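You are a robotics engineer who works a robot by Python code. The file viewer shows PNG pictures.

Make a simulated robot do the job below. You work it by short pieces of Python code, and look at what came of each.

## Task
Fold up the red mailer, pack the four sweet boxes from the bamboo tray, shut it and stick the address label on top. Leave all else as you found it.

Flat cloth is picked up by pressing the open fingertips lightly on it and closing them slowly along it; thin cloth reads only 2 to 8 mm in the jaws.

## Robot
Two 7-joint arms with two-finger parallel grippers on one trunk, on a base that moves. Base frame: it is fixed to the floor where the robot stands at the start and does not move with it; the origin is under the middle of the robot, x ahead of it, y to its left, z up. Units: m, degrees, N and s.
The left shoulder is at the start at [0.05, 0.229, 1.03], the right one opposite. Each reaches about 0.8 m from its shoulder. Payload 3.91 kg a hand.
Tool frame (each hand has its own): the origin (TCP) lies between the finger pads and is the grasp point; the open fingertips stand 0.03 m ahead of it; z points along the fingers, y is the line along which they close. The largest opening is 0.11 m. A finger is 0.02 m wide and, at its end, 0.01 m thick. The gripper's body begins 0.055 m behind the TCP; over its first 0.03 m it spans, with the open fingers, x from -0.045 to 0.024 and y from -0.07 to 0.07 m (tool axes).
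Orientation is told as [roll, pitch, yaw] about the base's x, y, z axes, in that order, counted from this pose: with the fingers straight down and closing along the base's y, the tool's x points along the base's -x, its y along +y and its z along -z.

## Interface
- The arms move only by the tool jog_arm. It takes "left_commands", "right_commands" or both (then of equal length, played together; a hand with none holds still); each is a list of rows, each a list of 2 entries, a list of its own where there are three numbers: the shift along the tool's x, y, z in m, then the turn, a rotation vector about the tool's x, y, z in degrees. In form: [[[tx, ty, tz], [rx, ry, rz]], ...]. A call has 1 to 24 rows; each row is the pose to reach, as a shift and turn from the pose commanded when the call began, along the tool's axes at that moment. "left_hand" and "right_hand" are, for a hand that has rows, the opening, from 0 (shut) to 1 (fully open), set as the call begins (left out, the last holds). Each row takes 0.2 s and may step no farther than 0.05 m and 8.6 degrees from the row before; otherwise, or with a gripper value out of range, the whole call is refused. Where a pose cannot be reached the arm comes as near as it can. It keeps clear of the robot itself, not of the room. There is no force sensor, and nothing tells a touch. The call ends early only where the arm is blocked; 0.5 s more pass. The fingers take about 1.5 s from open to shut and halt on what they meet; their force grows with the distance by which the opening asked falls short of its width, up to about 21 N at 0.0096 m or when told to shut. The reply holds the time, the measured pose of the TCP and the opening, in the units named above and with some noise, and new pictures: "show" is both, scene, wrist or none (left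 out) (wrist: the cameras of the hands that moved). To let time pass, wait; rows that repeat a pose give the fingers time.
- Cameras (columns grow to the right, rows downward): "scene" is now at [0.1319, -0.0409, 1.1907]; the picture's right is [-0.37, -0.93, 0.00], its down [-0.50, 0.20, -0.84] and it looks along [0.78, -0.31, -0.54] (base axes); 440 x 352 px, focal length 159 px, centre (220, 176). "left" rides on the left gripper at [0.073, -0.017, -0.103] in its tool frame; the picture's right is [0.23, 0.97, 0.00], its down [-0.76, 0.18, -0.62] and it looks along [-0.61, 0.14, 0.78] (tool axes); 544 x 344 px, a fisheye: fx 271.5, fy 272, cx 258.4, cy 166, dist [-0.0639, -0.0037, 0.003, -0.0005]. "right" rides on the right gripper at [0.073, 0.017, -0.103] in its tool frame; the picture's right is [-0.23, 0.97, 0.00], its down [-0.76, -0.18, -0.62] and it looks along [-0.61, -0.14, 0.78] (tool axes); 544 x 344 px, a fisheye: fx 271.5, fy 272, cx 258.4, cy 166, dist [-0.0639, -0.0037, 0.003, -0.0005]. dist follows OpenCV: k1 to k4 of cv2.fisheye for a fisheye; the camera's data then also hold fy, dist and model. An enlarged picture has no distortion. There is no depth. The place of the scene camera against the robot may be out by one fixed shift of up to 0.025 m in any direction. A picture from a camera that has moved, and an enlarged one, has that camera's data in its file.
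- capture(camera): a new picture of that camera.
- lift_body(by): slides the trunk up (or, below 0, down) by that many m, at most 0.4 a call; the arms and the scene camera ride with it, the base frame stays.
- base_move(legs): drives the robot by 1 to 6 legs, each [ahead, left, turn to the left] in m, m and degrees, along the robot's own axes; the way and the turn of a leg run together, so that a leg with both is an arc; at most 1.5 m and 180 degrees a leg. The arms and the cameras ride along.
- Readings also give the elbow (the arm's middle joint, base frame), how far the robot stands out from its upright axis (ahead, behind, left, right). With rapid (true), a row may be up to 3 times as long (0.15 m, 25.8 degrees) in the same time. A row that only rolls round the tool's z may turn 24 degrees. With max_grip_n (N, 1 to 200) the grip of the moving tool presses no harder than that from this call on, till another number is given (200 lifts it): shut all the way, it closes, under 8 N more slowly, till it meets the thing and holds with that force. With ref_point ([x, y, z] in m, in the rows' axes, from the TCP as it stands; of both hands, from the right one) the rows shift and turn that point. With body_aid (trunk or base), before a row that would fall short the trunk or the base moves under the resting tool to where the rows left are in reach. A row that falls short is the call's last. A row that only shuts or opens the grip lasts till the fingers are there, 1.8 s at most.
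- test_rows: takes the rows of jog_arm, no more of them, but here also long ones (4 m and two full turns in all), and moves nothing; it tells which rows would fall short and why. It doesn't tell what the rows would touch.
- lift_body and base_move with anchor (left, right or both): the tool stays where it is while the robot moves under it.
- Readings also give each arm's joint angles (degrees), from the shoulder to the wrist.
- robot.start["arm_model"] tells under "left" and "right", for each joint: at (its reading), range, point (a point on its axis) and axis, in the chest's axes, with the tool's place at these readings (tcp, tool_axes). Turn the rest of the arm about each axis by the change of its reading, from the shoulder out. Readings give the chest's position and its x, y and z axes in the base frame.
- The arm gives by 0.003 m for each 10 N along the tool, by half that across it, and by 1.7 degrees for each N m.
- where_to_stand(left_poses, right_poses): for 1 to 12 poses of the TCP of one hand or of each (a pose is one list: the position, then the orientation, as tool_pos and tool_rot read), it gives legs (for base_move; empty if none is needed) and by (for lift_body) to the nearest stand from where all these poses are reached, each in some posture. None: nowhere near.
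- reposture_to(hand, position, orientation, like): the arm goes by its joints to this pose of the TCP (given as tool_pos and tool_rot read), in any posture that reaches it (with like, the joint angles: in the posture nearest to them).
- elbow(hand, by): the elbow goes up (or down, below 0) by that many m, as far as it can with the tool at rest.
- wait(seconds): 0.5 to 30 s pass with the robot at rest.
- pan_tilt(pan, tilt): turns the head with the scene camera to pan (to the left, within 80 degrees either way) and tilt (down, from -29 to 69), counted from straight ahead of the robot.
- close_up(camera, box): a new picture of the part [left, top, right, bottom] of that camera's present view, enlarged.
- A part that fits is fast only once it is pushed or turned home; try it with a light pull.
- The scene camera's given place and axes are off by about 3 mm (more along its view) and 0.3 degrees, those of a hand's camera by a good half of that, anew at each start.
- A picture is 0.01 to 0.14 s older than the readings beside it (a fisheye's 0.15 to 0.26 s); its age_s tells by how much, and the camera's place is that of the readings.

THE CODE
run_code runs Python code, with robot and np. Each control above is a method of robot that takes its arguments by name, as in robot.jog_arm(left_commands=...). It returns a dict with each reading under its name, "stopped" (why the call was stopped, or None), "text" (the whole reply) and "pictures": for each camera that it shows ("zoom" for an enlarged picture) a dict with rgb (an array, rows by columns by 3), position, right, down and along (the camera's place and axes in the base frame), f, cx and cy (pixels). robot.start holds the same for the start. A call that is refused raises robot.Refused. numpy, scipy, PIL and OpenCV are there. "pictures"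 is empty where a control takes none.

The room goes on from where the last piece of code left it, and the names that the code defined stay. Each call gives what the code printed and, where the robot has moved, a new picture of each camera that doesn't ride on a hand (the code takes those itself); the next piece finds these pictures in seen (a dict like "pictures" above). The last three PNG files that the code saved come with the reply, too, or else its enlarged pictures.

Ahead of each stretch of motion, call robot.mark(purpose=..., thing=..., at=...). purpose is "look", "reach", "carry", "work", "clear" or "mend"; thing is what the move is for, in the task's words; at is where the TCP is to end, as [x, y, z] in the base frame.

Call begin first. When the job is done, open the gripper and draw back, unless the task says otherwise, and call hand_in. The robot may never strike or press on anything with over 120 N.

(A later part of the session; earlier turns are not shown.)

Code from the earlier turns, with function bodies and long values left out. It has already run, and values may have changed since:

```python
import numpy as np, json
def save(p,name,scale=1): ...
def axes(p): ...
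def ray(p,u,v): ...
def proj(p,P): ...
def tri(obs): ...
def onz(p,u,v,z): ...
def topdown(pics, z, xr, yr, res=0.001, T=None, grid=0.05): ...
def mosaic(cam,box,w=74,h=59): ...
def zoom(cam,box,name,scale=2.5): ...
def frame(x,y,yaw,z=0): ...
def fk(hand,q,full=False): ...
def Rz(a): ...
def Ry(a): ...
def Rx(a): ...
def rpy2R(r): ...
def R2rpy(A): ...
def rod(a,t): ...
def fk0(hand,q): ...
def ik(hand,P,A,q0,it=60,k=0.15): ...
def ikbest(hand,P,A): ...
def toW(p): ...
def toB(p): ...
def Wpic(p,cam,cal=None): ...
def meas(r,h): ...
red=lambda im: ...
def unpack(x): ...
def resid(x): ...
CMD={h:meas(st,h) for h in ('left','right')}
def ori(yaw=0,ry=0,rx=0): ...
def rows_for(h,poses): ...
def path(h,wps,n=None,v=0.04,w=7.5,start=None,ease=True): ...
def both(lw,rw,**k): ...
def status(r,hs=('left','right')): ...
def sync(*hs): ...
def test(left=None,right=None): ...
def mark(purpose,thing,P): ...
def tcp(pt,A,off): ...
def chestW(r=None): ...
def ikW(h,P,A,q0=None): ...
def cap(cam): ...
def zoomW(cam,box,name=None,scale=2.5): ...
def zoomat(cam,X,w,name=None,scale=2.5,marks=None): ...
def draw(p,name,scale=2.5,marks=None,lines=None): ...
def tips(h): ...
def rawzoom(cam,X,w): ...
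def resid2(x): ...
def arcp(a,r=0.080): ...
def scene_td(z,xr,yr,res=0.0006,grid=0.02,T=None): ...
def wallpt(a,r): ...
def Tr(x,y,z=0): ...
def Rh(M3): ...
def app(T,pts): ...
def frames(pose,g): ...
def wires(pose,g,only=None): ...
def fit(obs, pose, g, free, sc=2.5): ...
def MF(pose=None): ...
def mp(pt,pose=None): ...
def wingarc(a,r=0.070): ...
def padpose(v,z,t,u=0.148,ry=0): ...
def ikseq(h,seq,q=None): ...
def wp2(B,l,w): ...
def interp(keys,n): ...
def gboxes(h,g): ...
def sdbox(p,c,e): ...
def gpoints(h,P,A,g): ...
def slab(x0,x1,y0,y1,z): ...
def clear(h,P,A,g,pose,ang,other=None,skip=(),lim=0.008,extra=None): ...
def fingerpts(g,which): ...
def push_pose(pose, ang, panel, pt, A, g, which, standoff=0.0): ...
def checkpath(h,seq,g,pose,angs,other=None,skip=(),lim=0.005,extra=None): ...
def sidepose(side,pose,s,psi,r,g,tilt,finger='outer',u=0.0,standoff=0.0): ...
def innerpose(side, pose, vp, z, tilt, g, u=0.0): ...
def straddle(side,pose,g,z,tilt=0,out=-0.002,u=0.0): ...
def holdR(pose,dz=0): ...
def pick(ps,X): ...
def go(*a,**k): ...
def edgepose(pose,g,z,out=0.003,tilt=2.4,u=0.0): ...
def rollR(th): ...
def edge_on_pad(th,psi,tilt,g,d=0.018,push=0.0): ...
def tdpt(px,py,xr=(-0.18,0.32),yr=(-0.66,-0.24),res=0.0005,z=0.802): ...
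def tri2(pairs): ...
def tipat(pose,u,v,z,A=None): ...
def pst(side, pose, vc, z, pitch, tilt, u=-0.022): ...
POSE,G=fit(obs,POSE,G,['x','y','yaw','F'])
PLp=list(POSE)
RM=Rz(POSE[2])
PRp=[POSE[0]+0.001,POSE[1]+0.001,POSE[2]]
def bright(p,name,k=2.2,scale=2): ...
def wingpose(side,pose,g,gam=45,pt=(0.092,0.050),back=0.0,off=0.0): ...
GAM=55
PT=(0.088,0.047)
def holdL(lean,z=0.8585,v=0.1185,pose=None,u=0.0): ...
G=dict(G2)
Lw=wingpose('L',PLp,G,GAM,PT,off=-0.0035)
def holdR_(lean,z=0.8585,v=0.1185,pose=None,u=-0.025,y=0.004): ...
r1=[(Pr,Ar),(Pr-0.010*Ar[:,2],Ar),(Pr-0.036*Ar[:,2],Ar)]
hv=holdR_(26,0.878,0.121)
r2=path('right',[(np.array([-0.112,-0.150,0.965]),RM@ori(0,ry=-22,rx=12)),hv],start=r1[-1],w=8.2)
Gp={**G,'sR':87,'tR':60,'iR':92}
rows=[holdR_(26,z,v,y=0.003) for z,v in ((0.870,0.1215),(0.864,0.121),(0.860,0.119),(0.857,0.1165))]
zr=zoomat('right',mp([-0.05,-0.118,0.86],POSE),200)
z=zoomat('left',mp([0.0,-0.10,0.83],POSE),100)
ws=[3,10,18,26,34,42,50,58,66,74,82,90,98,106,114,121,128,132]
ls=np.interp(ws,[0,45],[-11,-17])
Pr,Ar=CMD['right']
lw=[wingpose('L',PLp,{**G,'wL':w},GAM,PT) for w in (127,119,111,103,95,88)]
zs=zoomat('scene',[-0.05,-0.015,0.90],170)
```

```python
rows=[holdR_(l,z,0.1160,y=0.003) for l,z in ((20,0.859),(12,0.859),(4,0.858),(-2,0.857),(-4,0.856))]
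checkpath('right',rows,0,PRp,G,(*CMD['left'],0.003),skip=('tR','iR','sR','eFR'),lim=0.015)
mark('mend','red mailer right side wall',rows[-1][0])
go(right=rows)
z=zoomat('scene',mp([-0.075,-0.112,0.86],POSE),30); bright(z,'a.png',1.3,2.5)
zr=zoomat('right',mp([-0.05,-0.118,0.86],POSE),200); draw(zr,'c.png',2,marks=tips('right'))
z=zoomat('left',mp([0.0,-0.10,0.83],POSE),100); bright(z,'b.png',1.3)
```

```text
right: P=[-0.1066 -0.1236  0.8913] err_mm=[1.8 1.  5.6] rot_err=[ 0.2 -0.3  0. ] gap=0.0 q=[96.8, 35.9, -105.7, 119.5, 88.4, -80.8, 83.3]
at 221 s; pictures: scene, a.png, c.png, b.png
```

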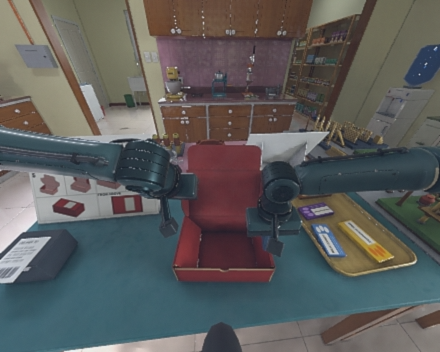

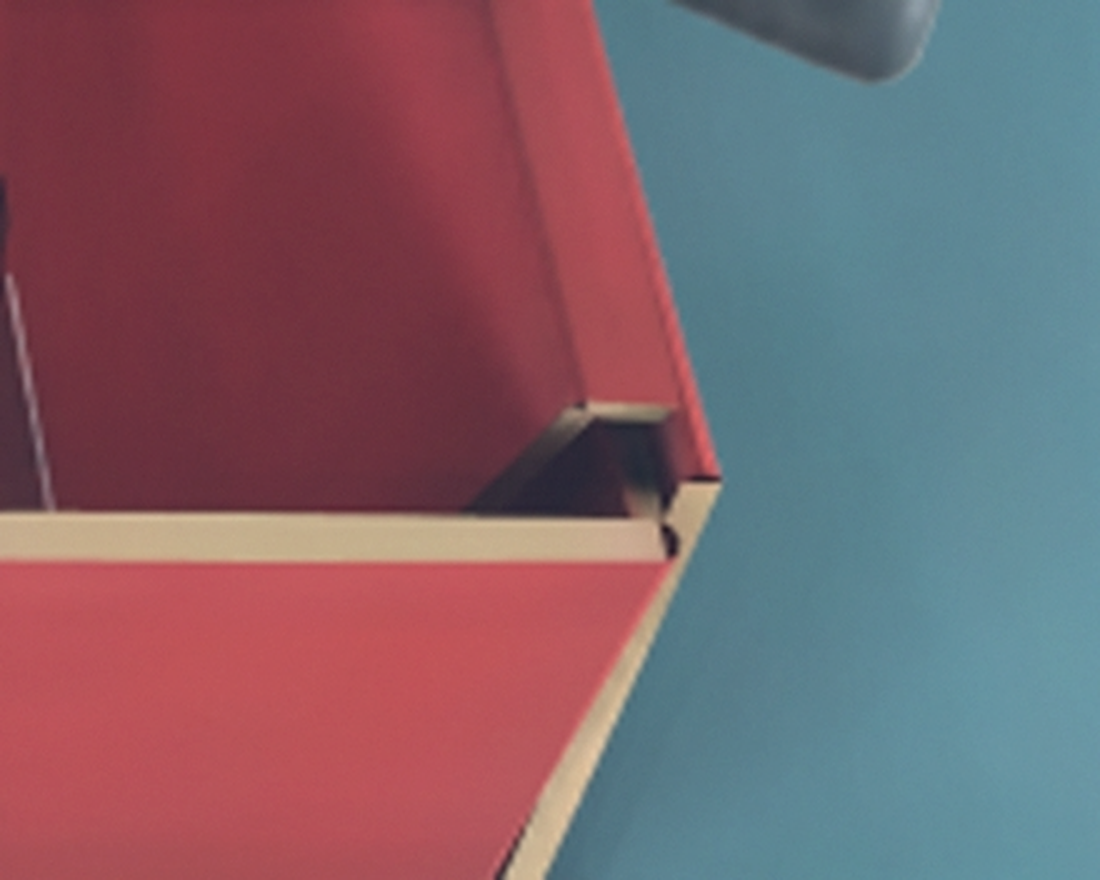

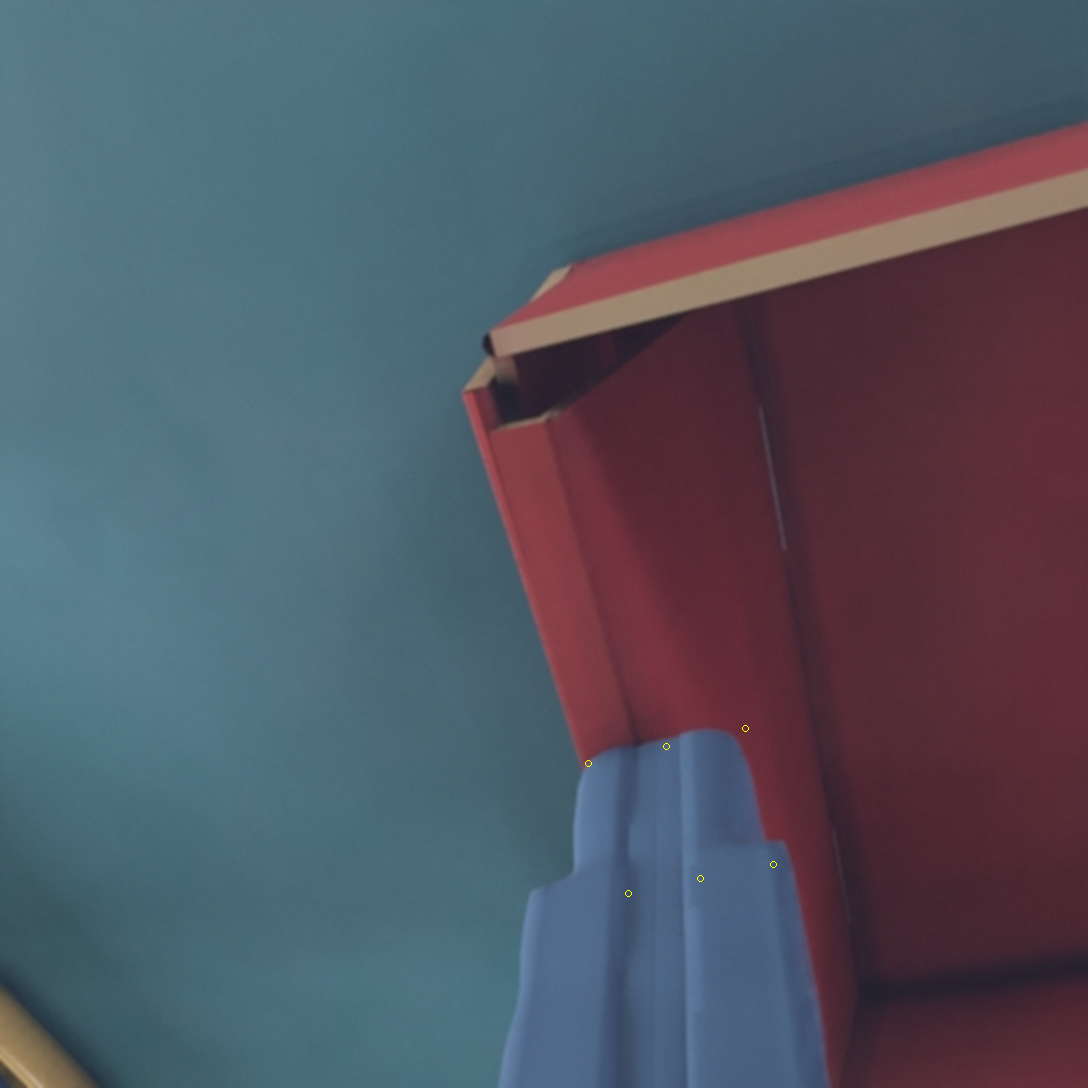

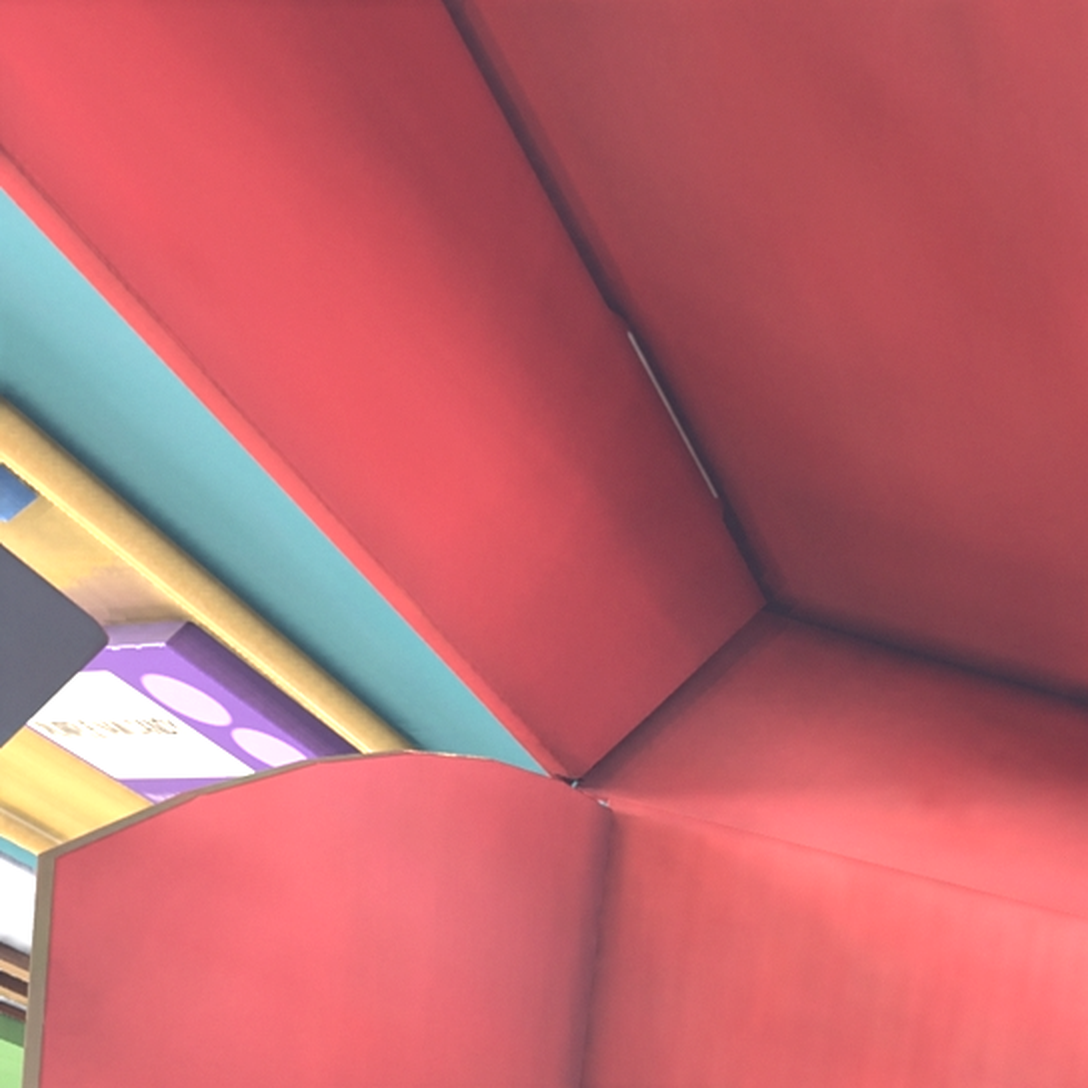

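```python
def pst0(side,pose,vc,z,tilt,u=-0.015):
    sg=1 if side=='L' else -1; A=Rz(pose[2])@ori(0,rx=sg*tilt)
    return (tcp(mp([u,sg*vc,z],pose),A,[0,0,0.03]),A)
Pr,Ar=CMD['right']
go(right=[(Pr+[0,0,0.006],Ar),(Pr+[0,0,0.014],Ar)],quiet=True)
A1=[pst0('R',PRp,*k) for k in ((0.114,0.872,3,-0.023),(0.114,0.872,2,-0.02),(0.114,0.868,2,-0.018),(0.114,0.852,2),(0.110,0.835,2),(0.105,0.818,3),(0.104,0.806,3))]
Gp={**G,'sR':88,'tR':70,'iR':80}
checkpath('right',A1[2:],0.042,PRp,Gp,(*CMD['left'],0.003),lim=0.006)
go(right=A1,rh=0.042/0.11,quiet=True)
z=zoomat('scene',mp([-0.075,-0.112,0.86],POSE),30); bright(z,'a.png',1.3,2.5)
A2=[pst0('R',PRp,vc,zz,3) for vc,zz in ((0.106,0.801),(0.110,0.797),(0.114,0.795),(0.118,0.794),(0.1205,0.794),(0.121,0.794))]
go(right=A2,rh=0,grip=12)
zr=zoomat('right',mp([-0.04,-0.113,0.785],POSE),110); bright(zr,'c.png',1.6)
z=zoomat('left',mp([0.03,-0.11,0.80],POSE),80); bright(z,'b.png',1.5)
```

```text
right 1 ['box/wR:6']
right 2 ['box/wR:2', 'f-mid/sR:6', 'f-mid/tR:6']
right 3 ['f-mid/eFR:6', 'box/wR:2', 'f-mid/sR:-1', 'f-mid/tR:-1', 'f+tip/iR:4']
right 4 ['f-mid/eFR:4', 'box/wR:2', 'f-mid/sR:-2', 'f-mid/tR:-2', 'f+tip/iR:-0']
right: P=[-0.0982 -0.1321  0.8236] err_mm=[ 0.3  1.1 -0.4] rot_err=[ 0.4 -0.3 -0.3] gap=0.0132 q=[90.3, 36.0, -111.0, 115.3, 80.4, -73.7, 81.5]
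at 225 s; pictures: scene, a.png, c.png, b.png
```

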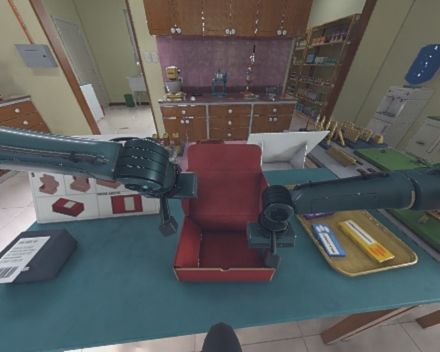

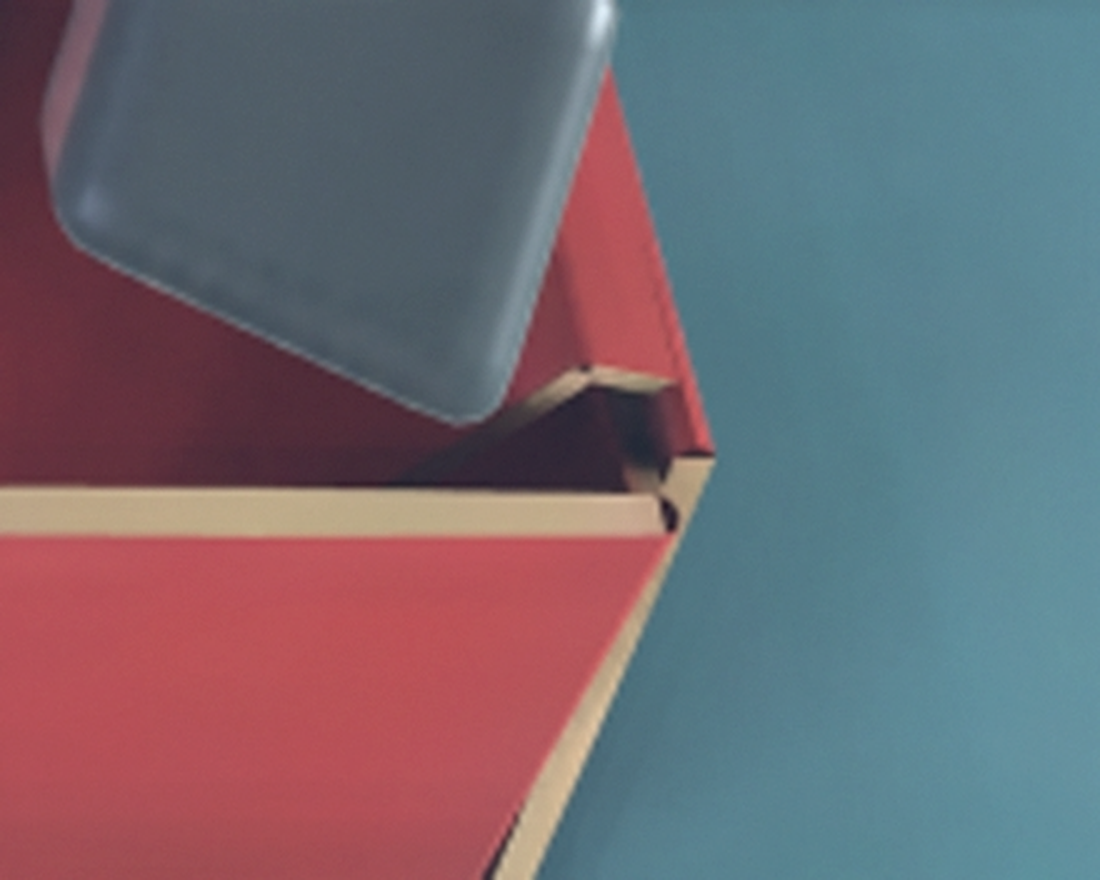

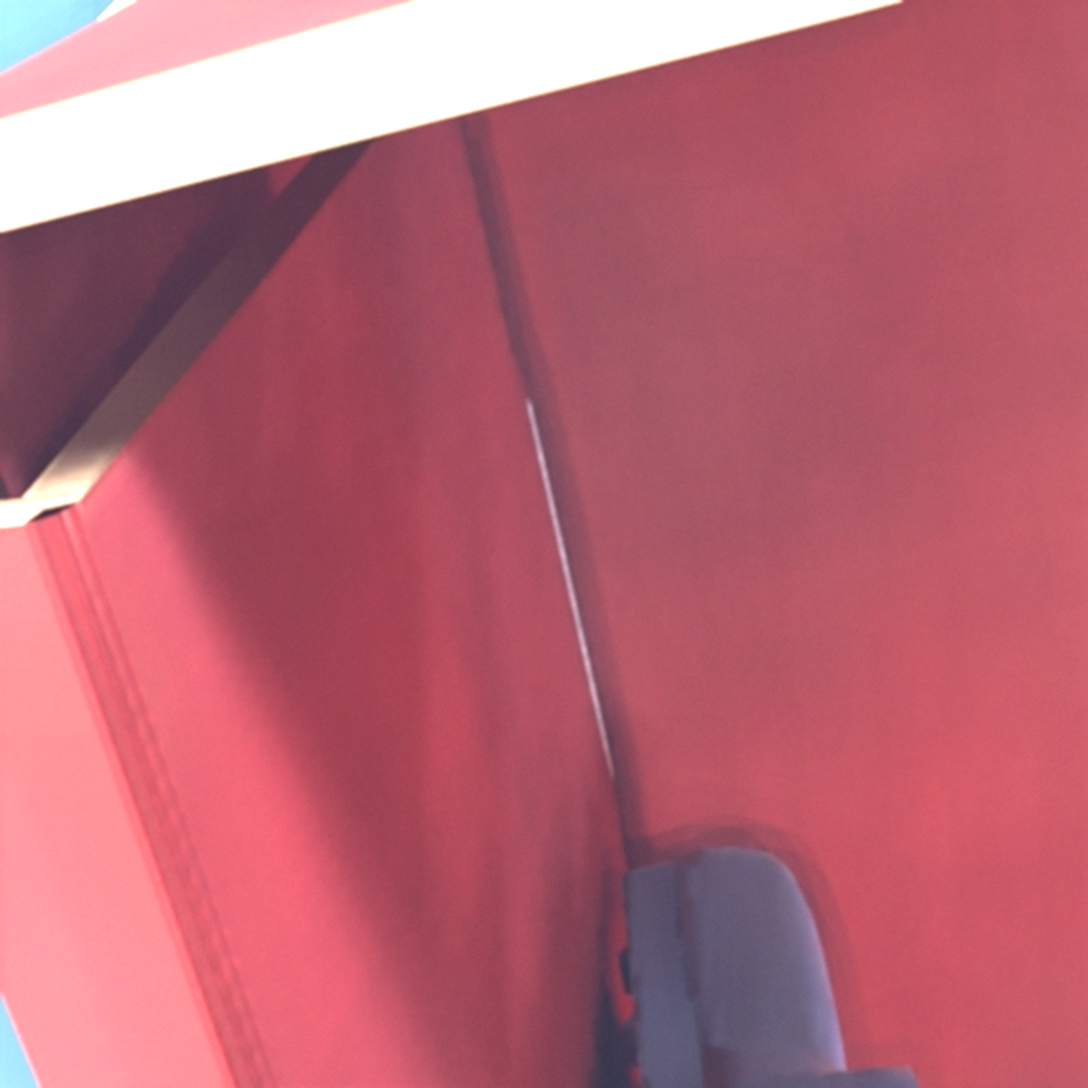

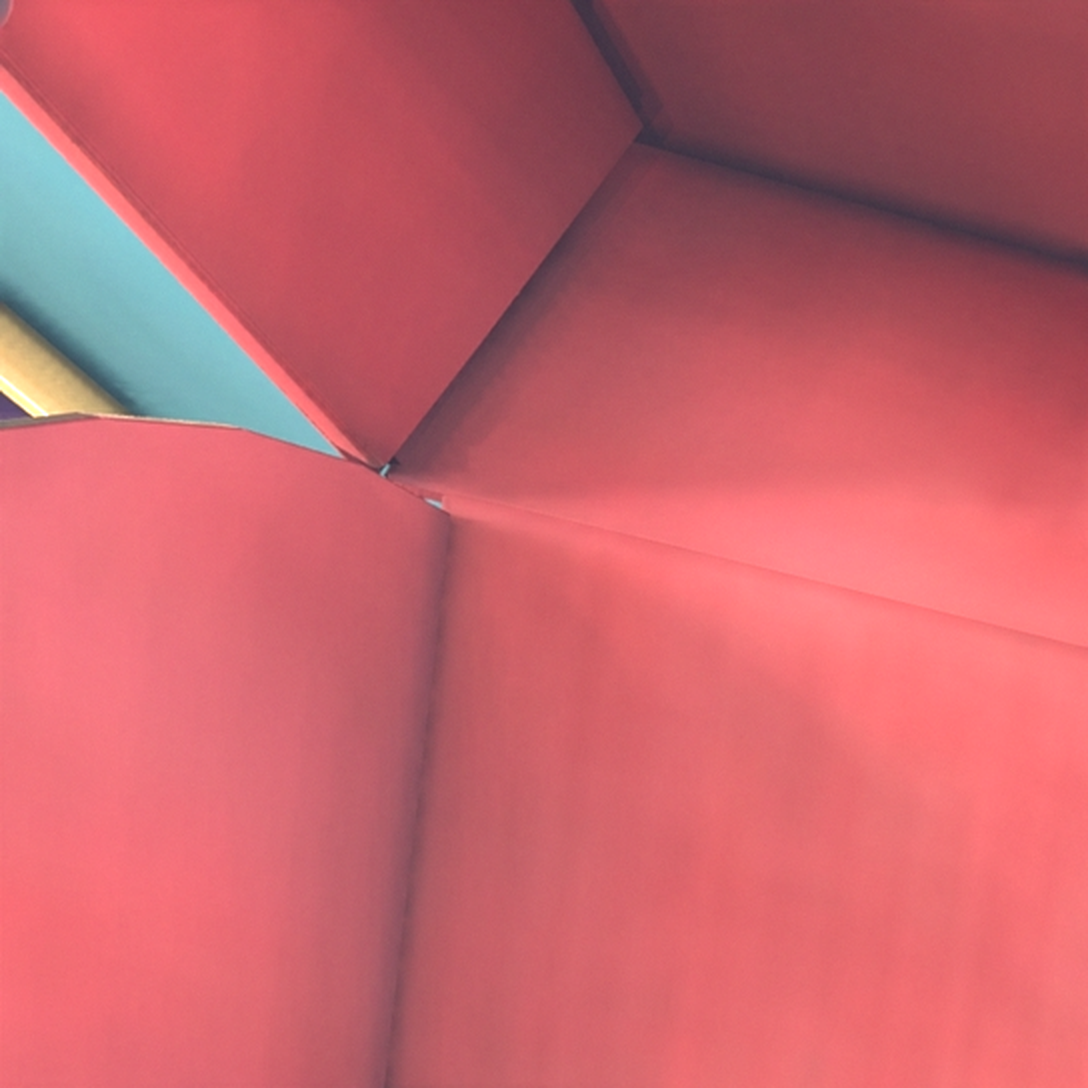

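```python
go(right=[pst0('R',PRp,0.1215,0.794,2.6),pst0('R',PRp,0.122,0.794,2.2)],rh=0,grip=200)
zr=zoomat('right',mp([-0.04,-0.113,0.785],POSE),110); bright(zr,'c.png',1.6)
z=zoomat('left',mp([0.02,-0.113,0.785],POSE),60); bright(z,'b.png',1.5)
z=zoomat('scene',mp([-0.06,-0.112,0.84],POSE),50); bright(z,'a.png',1.3,2.5)
```

```text
right: P=[-0.0976 -0.1337  0.825 ] err_mm=[0.9 0.9 1. ] rot_err=[ 1.2 -0.4  0.1] gap=0.0088 q=[90.1, 37.4, -110.6, 115.9, 80.2, -72.4, 80.4]
at 226 s; pictures: scene, c.png, b.png, a.png
```

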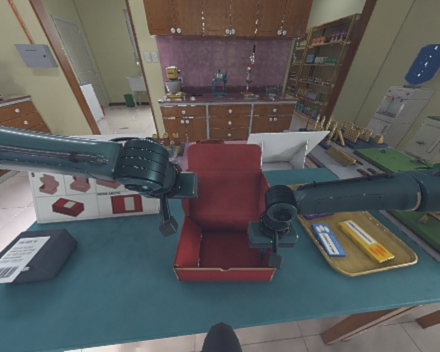

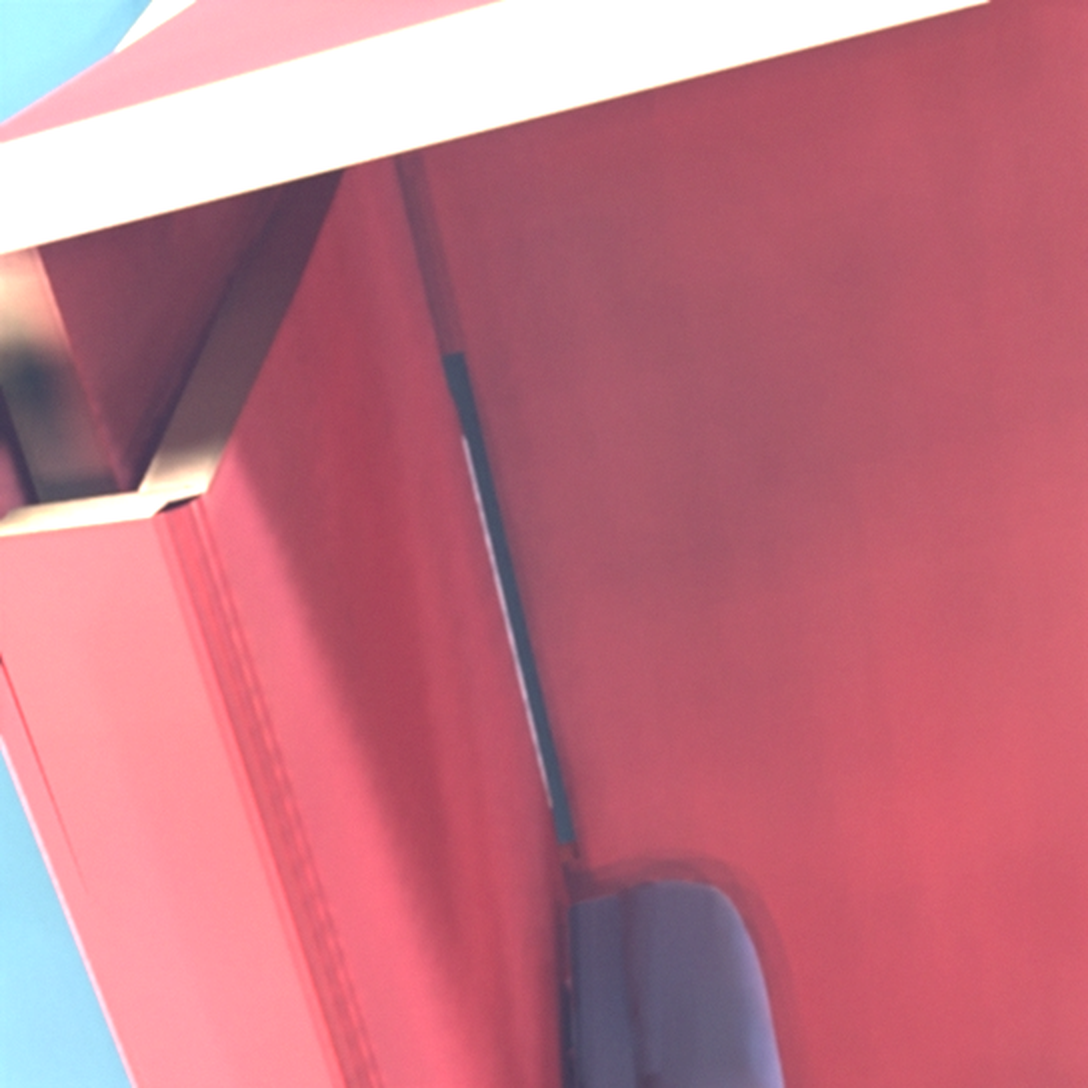

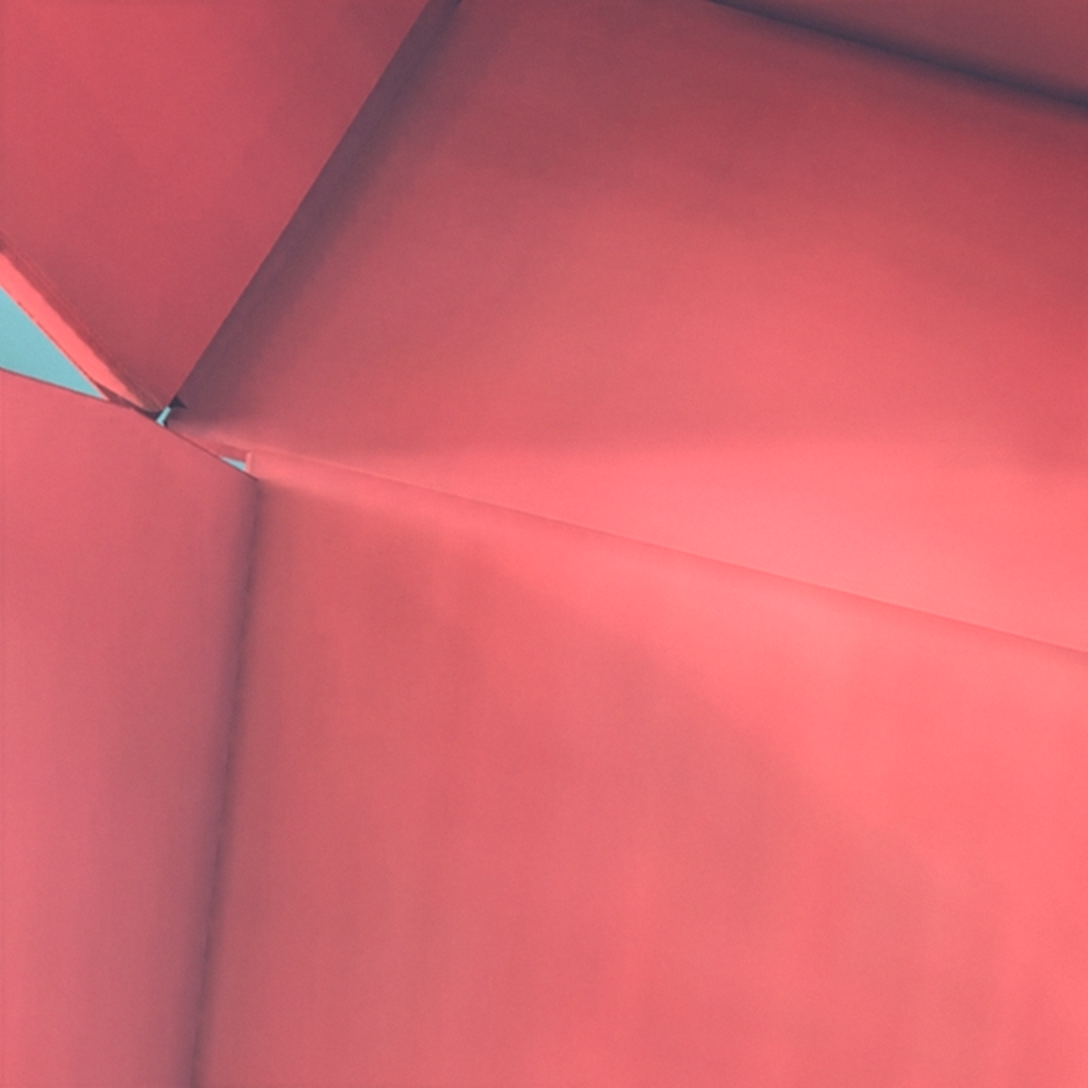

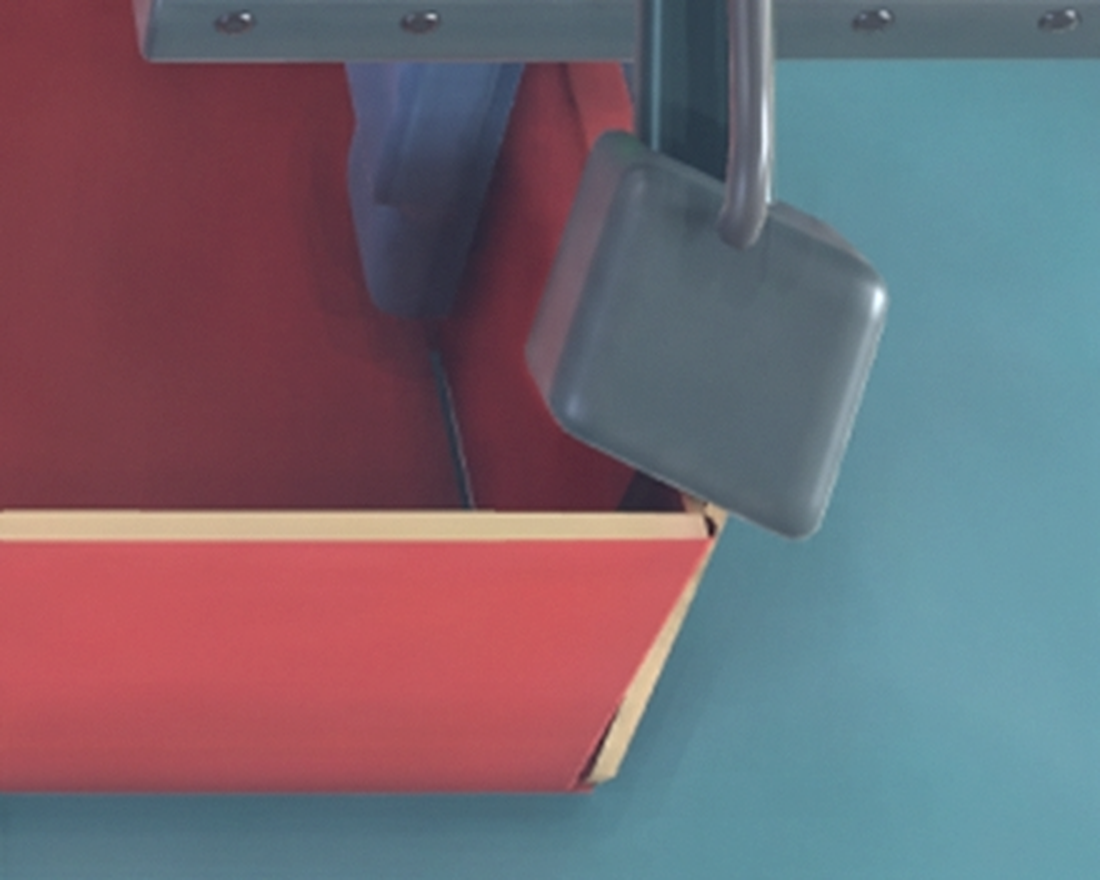

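```python
go(right=[pst0('R',PRp,0.1195,0.794,1.0),pst0('R',PRp,0.118,0.794,0.5)],rh=0.024/0.11)
zr=zoomat('right',mp([-0.04,-0.113,0.785],POSE),110); bright(zr,'c.png',1.6)
z=zoomW('left',[40,0,200,100]); bright(z,'b.png',1.5)
z=zoomat('scene',mp([-0.06,-0.112,0.84],POSE),50); bright(z,'a.png',1.3,2.5)
```

```text
right: P=[-0.0976 -0.1299  0.8222] err_mm=[ 0.9  1.6 -1.8] rot_err=[-0.  -0.3 -0.2] gap=0.0241 q=[89.7, 37.2, -110.5, 115.6, 80.1, -72.0, 80.5]
at 226 s; pictures: scene, c.png, b.png, a.png
```

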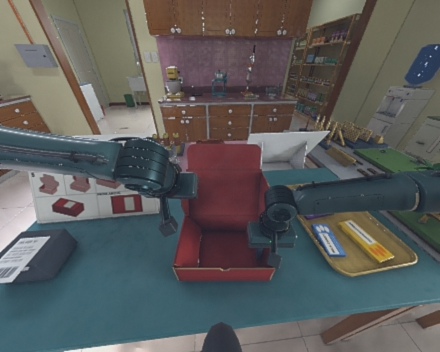

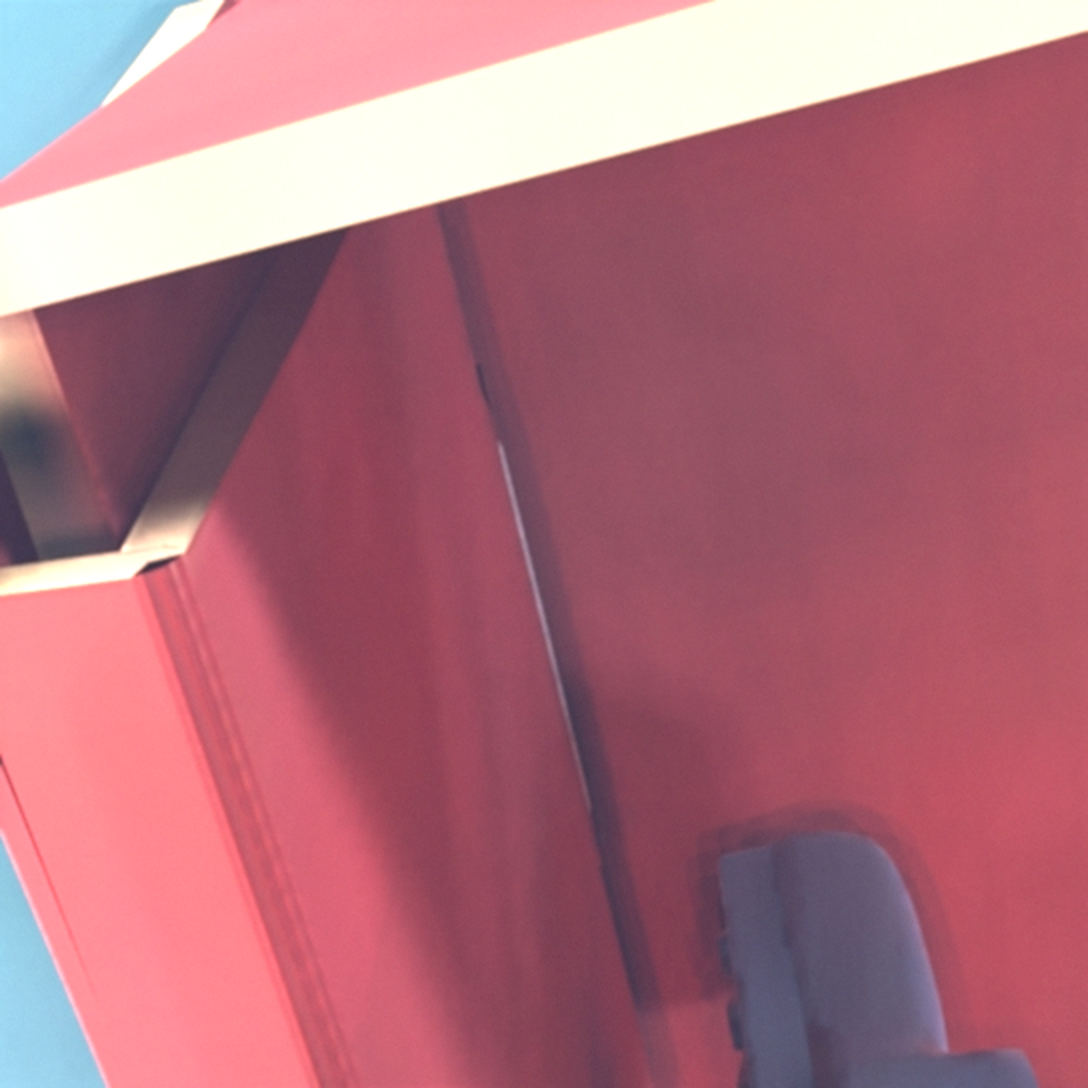

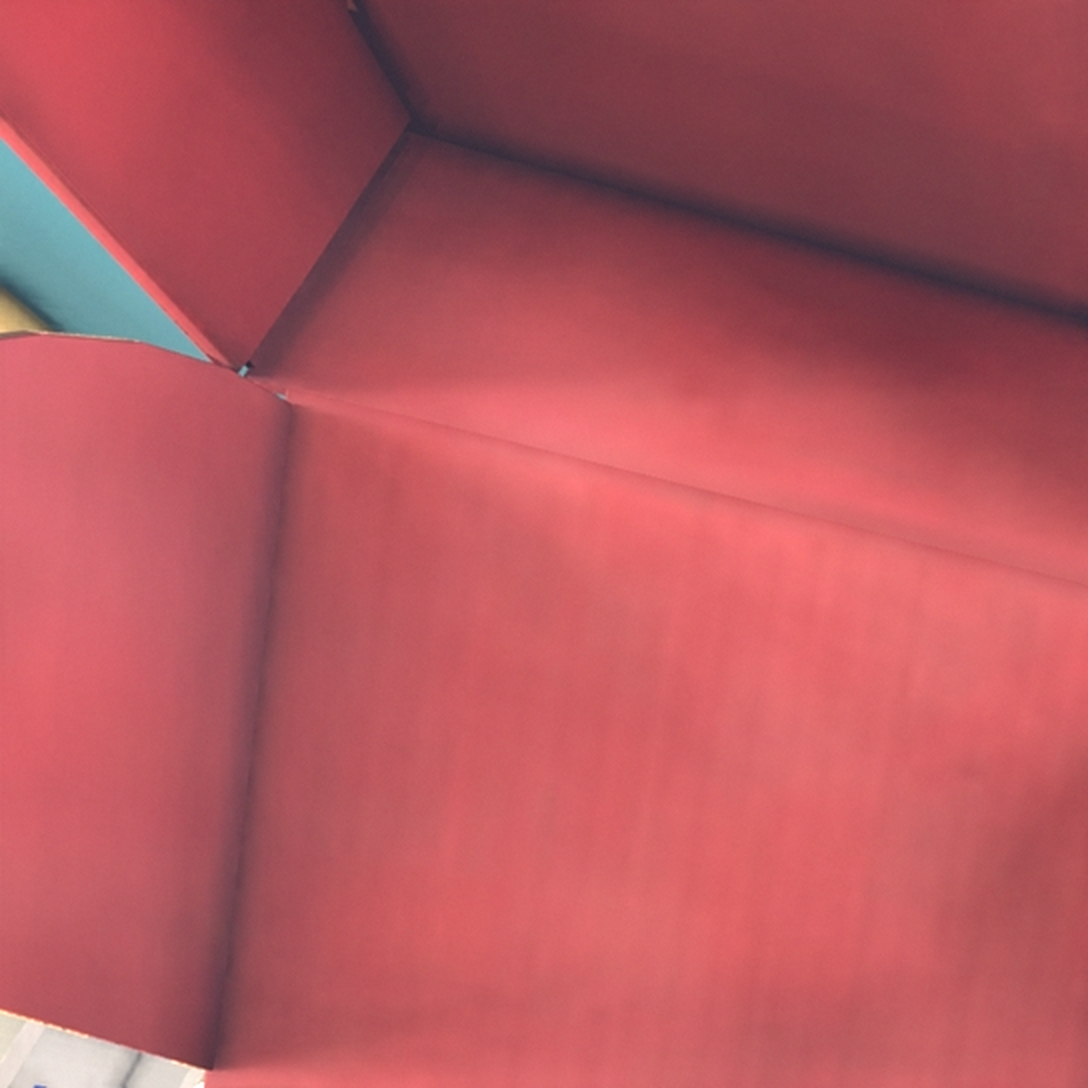

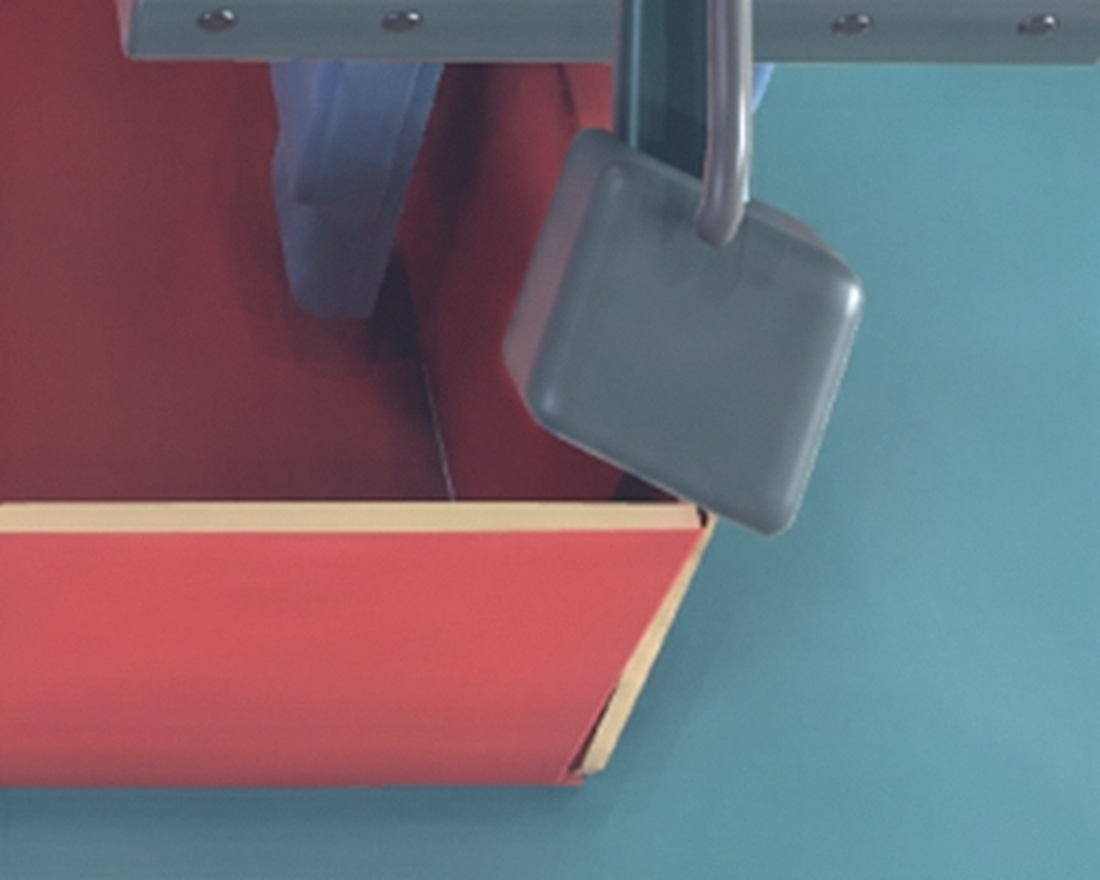

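```python
Pl,Al=CMD['left']; Pr,Ar=CMD['right']
def holdL_(lean,z=0.8585,v=0.1185,pose=None,u=-0.025,y=0.003):
    pose=pose or PLp; A=Rz(pose[2])@ori(0,rx=-lean); return (tcp(mp([u,v,z],pose),A,[0,y,0.03]),A)
l1=[(Pl,Al),(Pl-0.010*Al[:,2],Al),(Pl-0.036*Al[:,2],Al)]
r1=[(Pr+[-0.002,0,0.015],Ar),(Pr+[-0.006,0,0.05],Ar),(Pr+[-0.010,0,0.080],Ar)]
mark('clear','left wing of the red mailer lid',l1[-1][0])
go(left=l1,right=r1,lh=0.022/0.11,quiet=True)
hv=holdL_(-2,0.874,0.121)
l2=path('left',[(np.array([-0.105,0.100,0.965]),RM@ori(0,ry=-18,rx=0)),hv],w=8.2)
r2=path('right',[holdR_(-3,0.872,0.1165,y=0.003)],n=len(l2))
mark('mend','red mailer left side wall',hv[0])
go(left=l2,right=r2,lh=0,rh=0)
zl=zoomat('left',mp([0,-0.113,0.80],POSE),120); bright(zl,'a.png',1.5)
z=zoomat('scene',mp([-0.075,-0.112,0.86],POSE),30); bright(z,'b.png',1.3,2.5)
zs=zoomat('scene',[-0.05,-0.015,0.90],170); draw(zs,'c.png',2.5,lines=wires(POSE,{**G,'B':86,'lid':-22,'sL':87},['lid','wL','wR','tuck','B','F','sL']))
```

```text
left: P=[-0.1079  0.1036  0.9045] err_mm=[0.1 1.4 0.6] rot_err=[ 0.   0.2 -0.4] gap=0.0 q=[97.9, 35.0, -102.1, 119.1, 91.9, -82.2, 82.6]
right: P=[-0.109  -0.1248  0.9014] err_mm=[-0.6  0.8 -0.4] rot_err=[-0.1 -0.3 -0.2] gap=0.0 q=[100.0, 36.9, -105.1, 120.4, 91.7, -81.1, 82.8]
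at 229 s; pictures: scene, a.png, b.png, c.png
```

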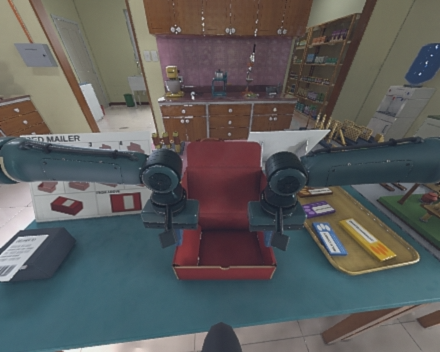

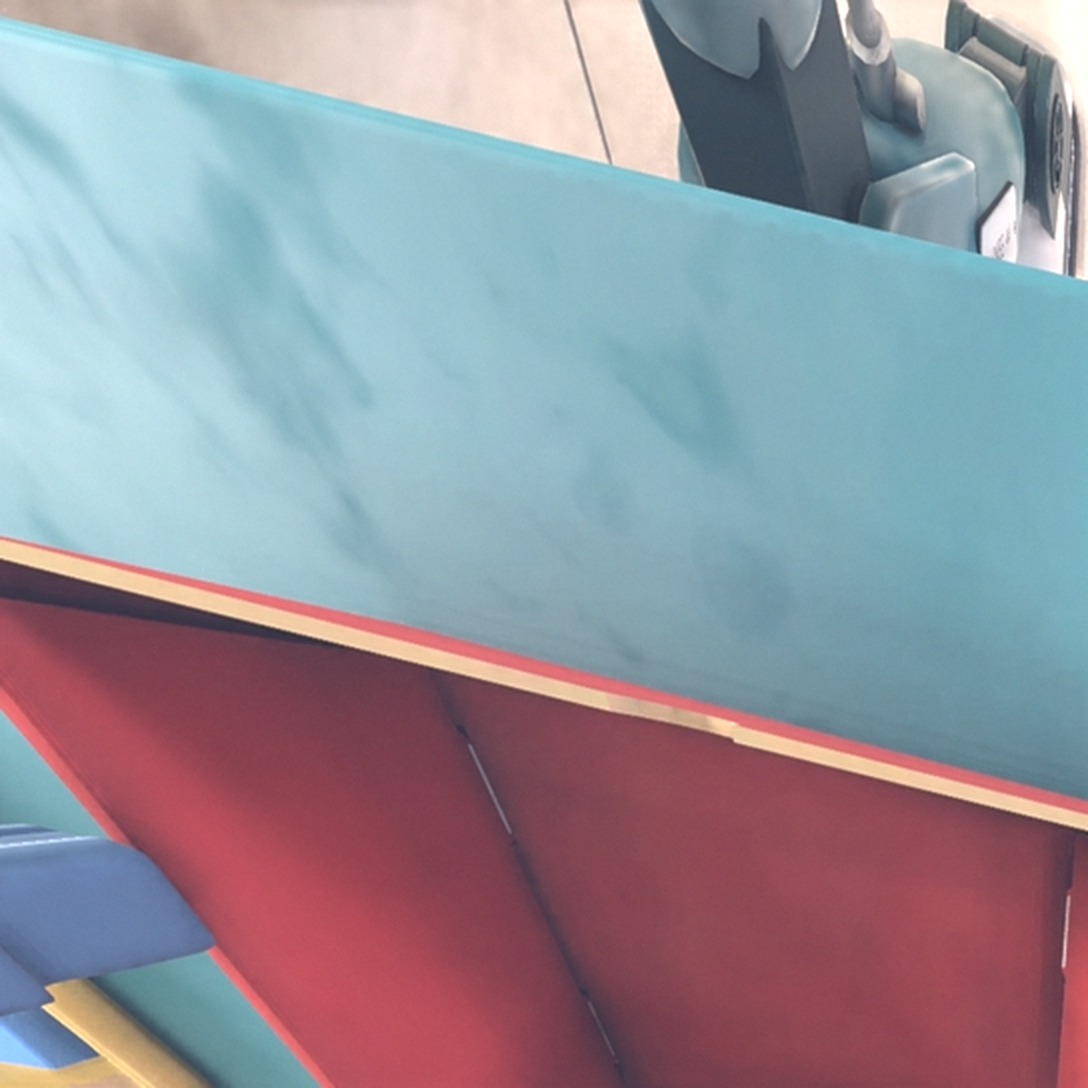

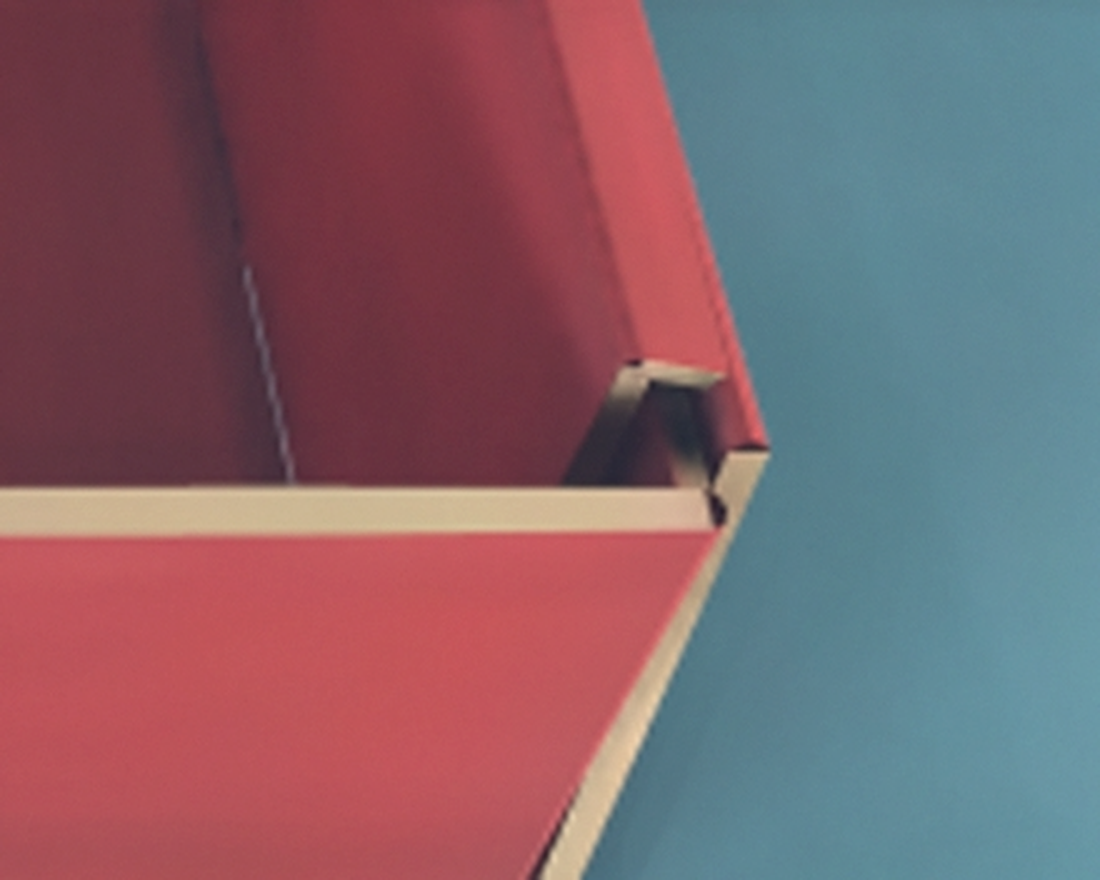

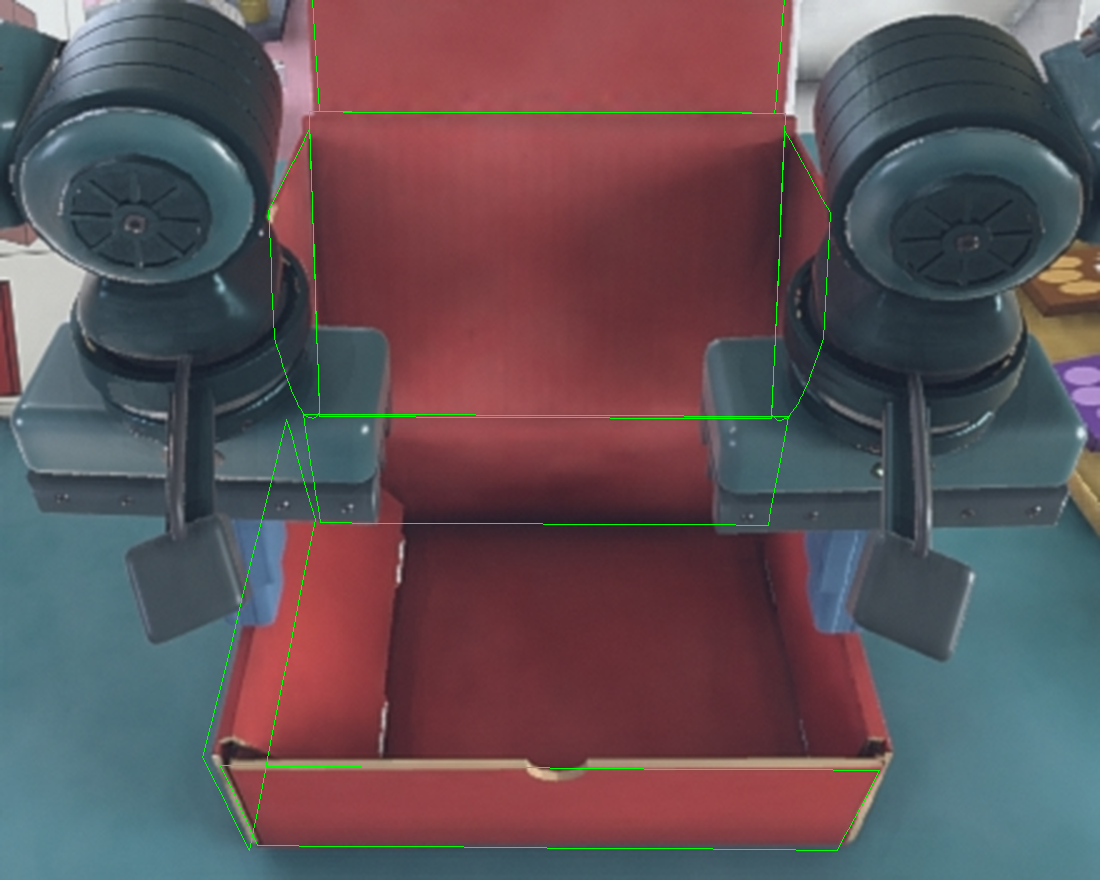

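```python
POSE=[POSE[0]+0.0003,POSE[1]-0.0012,POSE[2]]; PRp=[POSE[0]+0.001,POSE[1]+0.0005,POSE[2]]; PLp=list(POSE)
lw=[holdL_(l,z,v) for l,z,v in ((-3,0.868,0.1185),(-3,0.863,0.118),(-4,0.859,0.1165),(-4,0.856,0.1155))]
rw=[holdR_(-3,z,0.1165,y=0.003) for z in (0.866,0.862,0.858,0.8555)]
mark('work','red mailer side wall tabs',rw[-1][0])
go(left=lw,right=rw)
zl=zoomat('left',mp([0,-0.113,0.80],POSE),120); bright(zl,'a.png',1.5)
z=zoomat('scene',mp([-0.075,-0.112,0.86],POSE),30); bright(z,'b.png',1.3,2.5)
z=zoomat('scene',mp([-0.075,0.112,0.86],POSE),30); bright(z,'c.png',1.3,2.5)
```

```text
left: P=[-0.1086  0.095   0.8919] err_mm=[-0.8  0.5  6.2] rot_err=[-0.2  0.  -0.3] gap=0.0 q=[96.5, 31.9, -103.3, 117.6, 90.0, -82.5, 84.5]
right: P=[-0.1083 -0.1259  0.8924] err_mm=[-0.1  1.4  7.1] rot_err=[-0.  -0.4 -0.1] gap=0.0 q=[98.8, 36.9, -105.8, 120.2, 90.0, -80.3, 82.8]
at 230 s; pictures: scene, a.png, b.png, c.png
```

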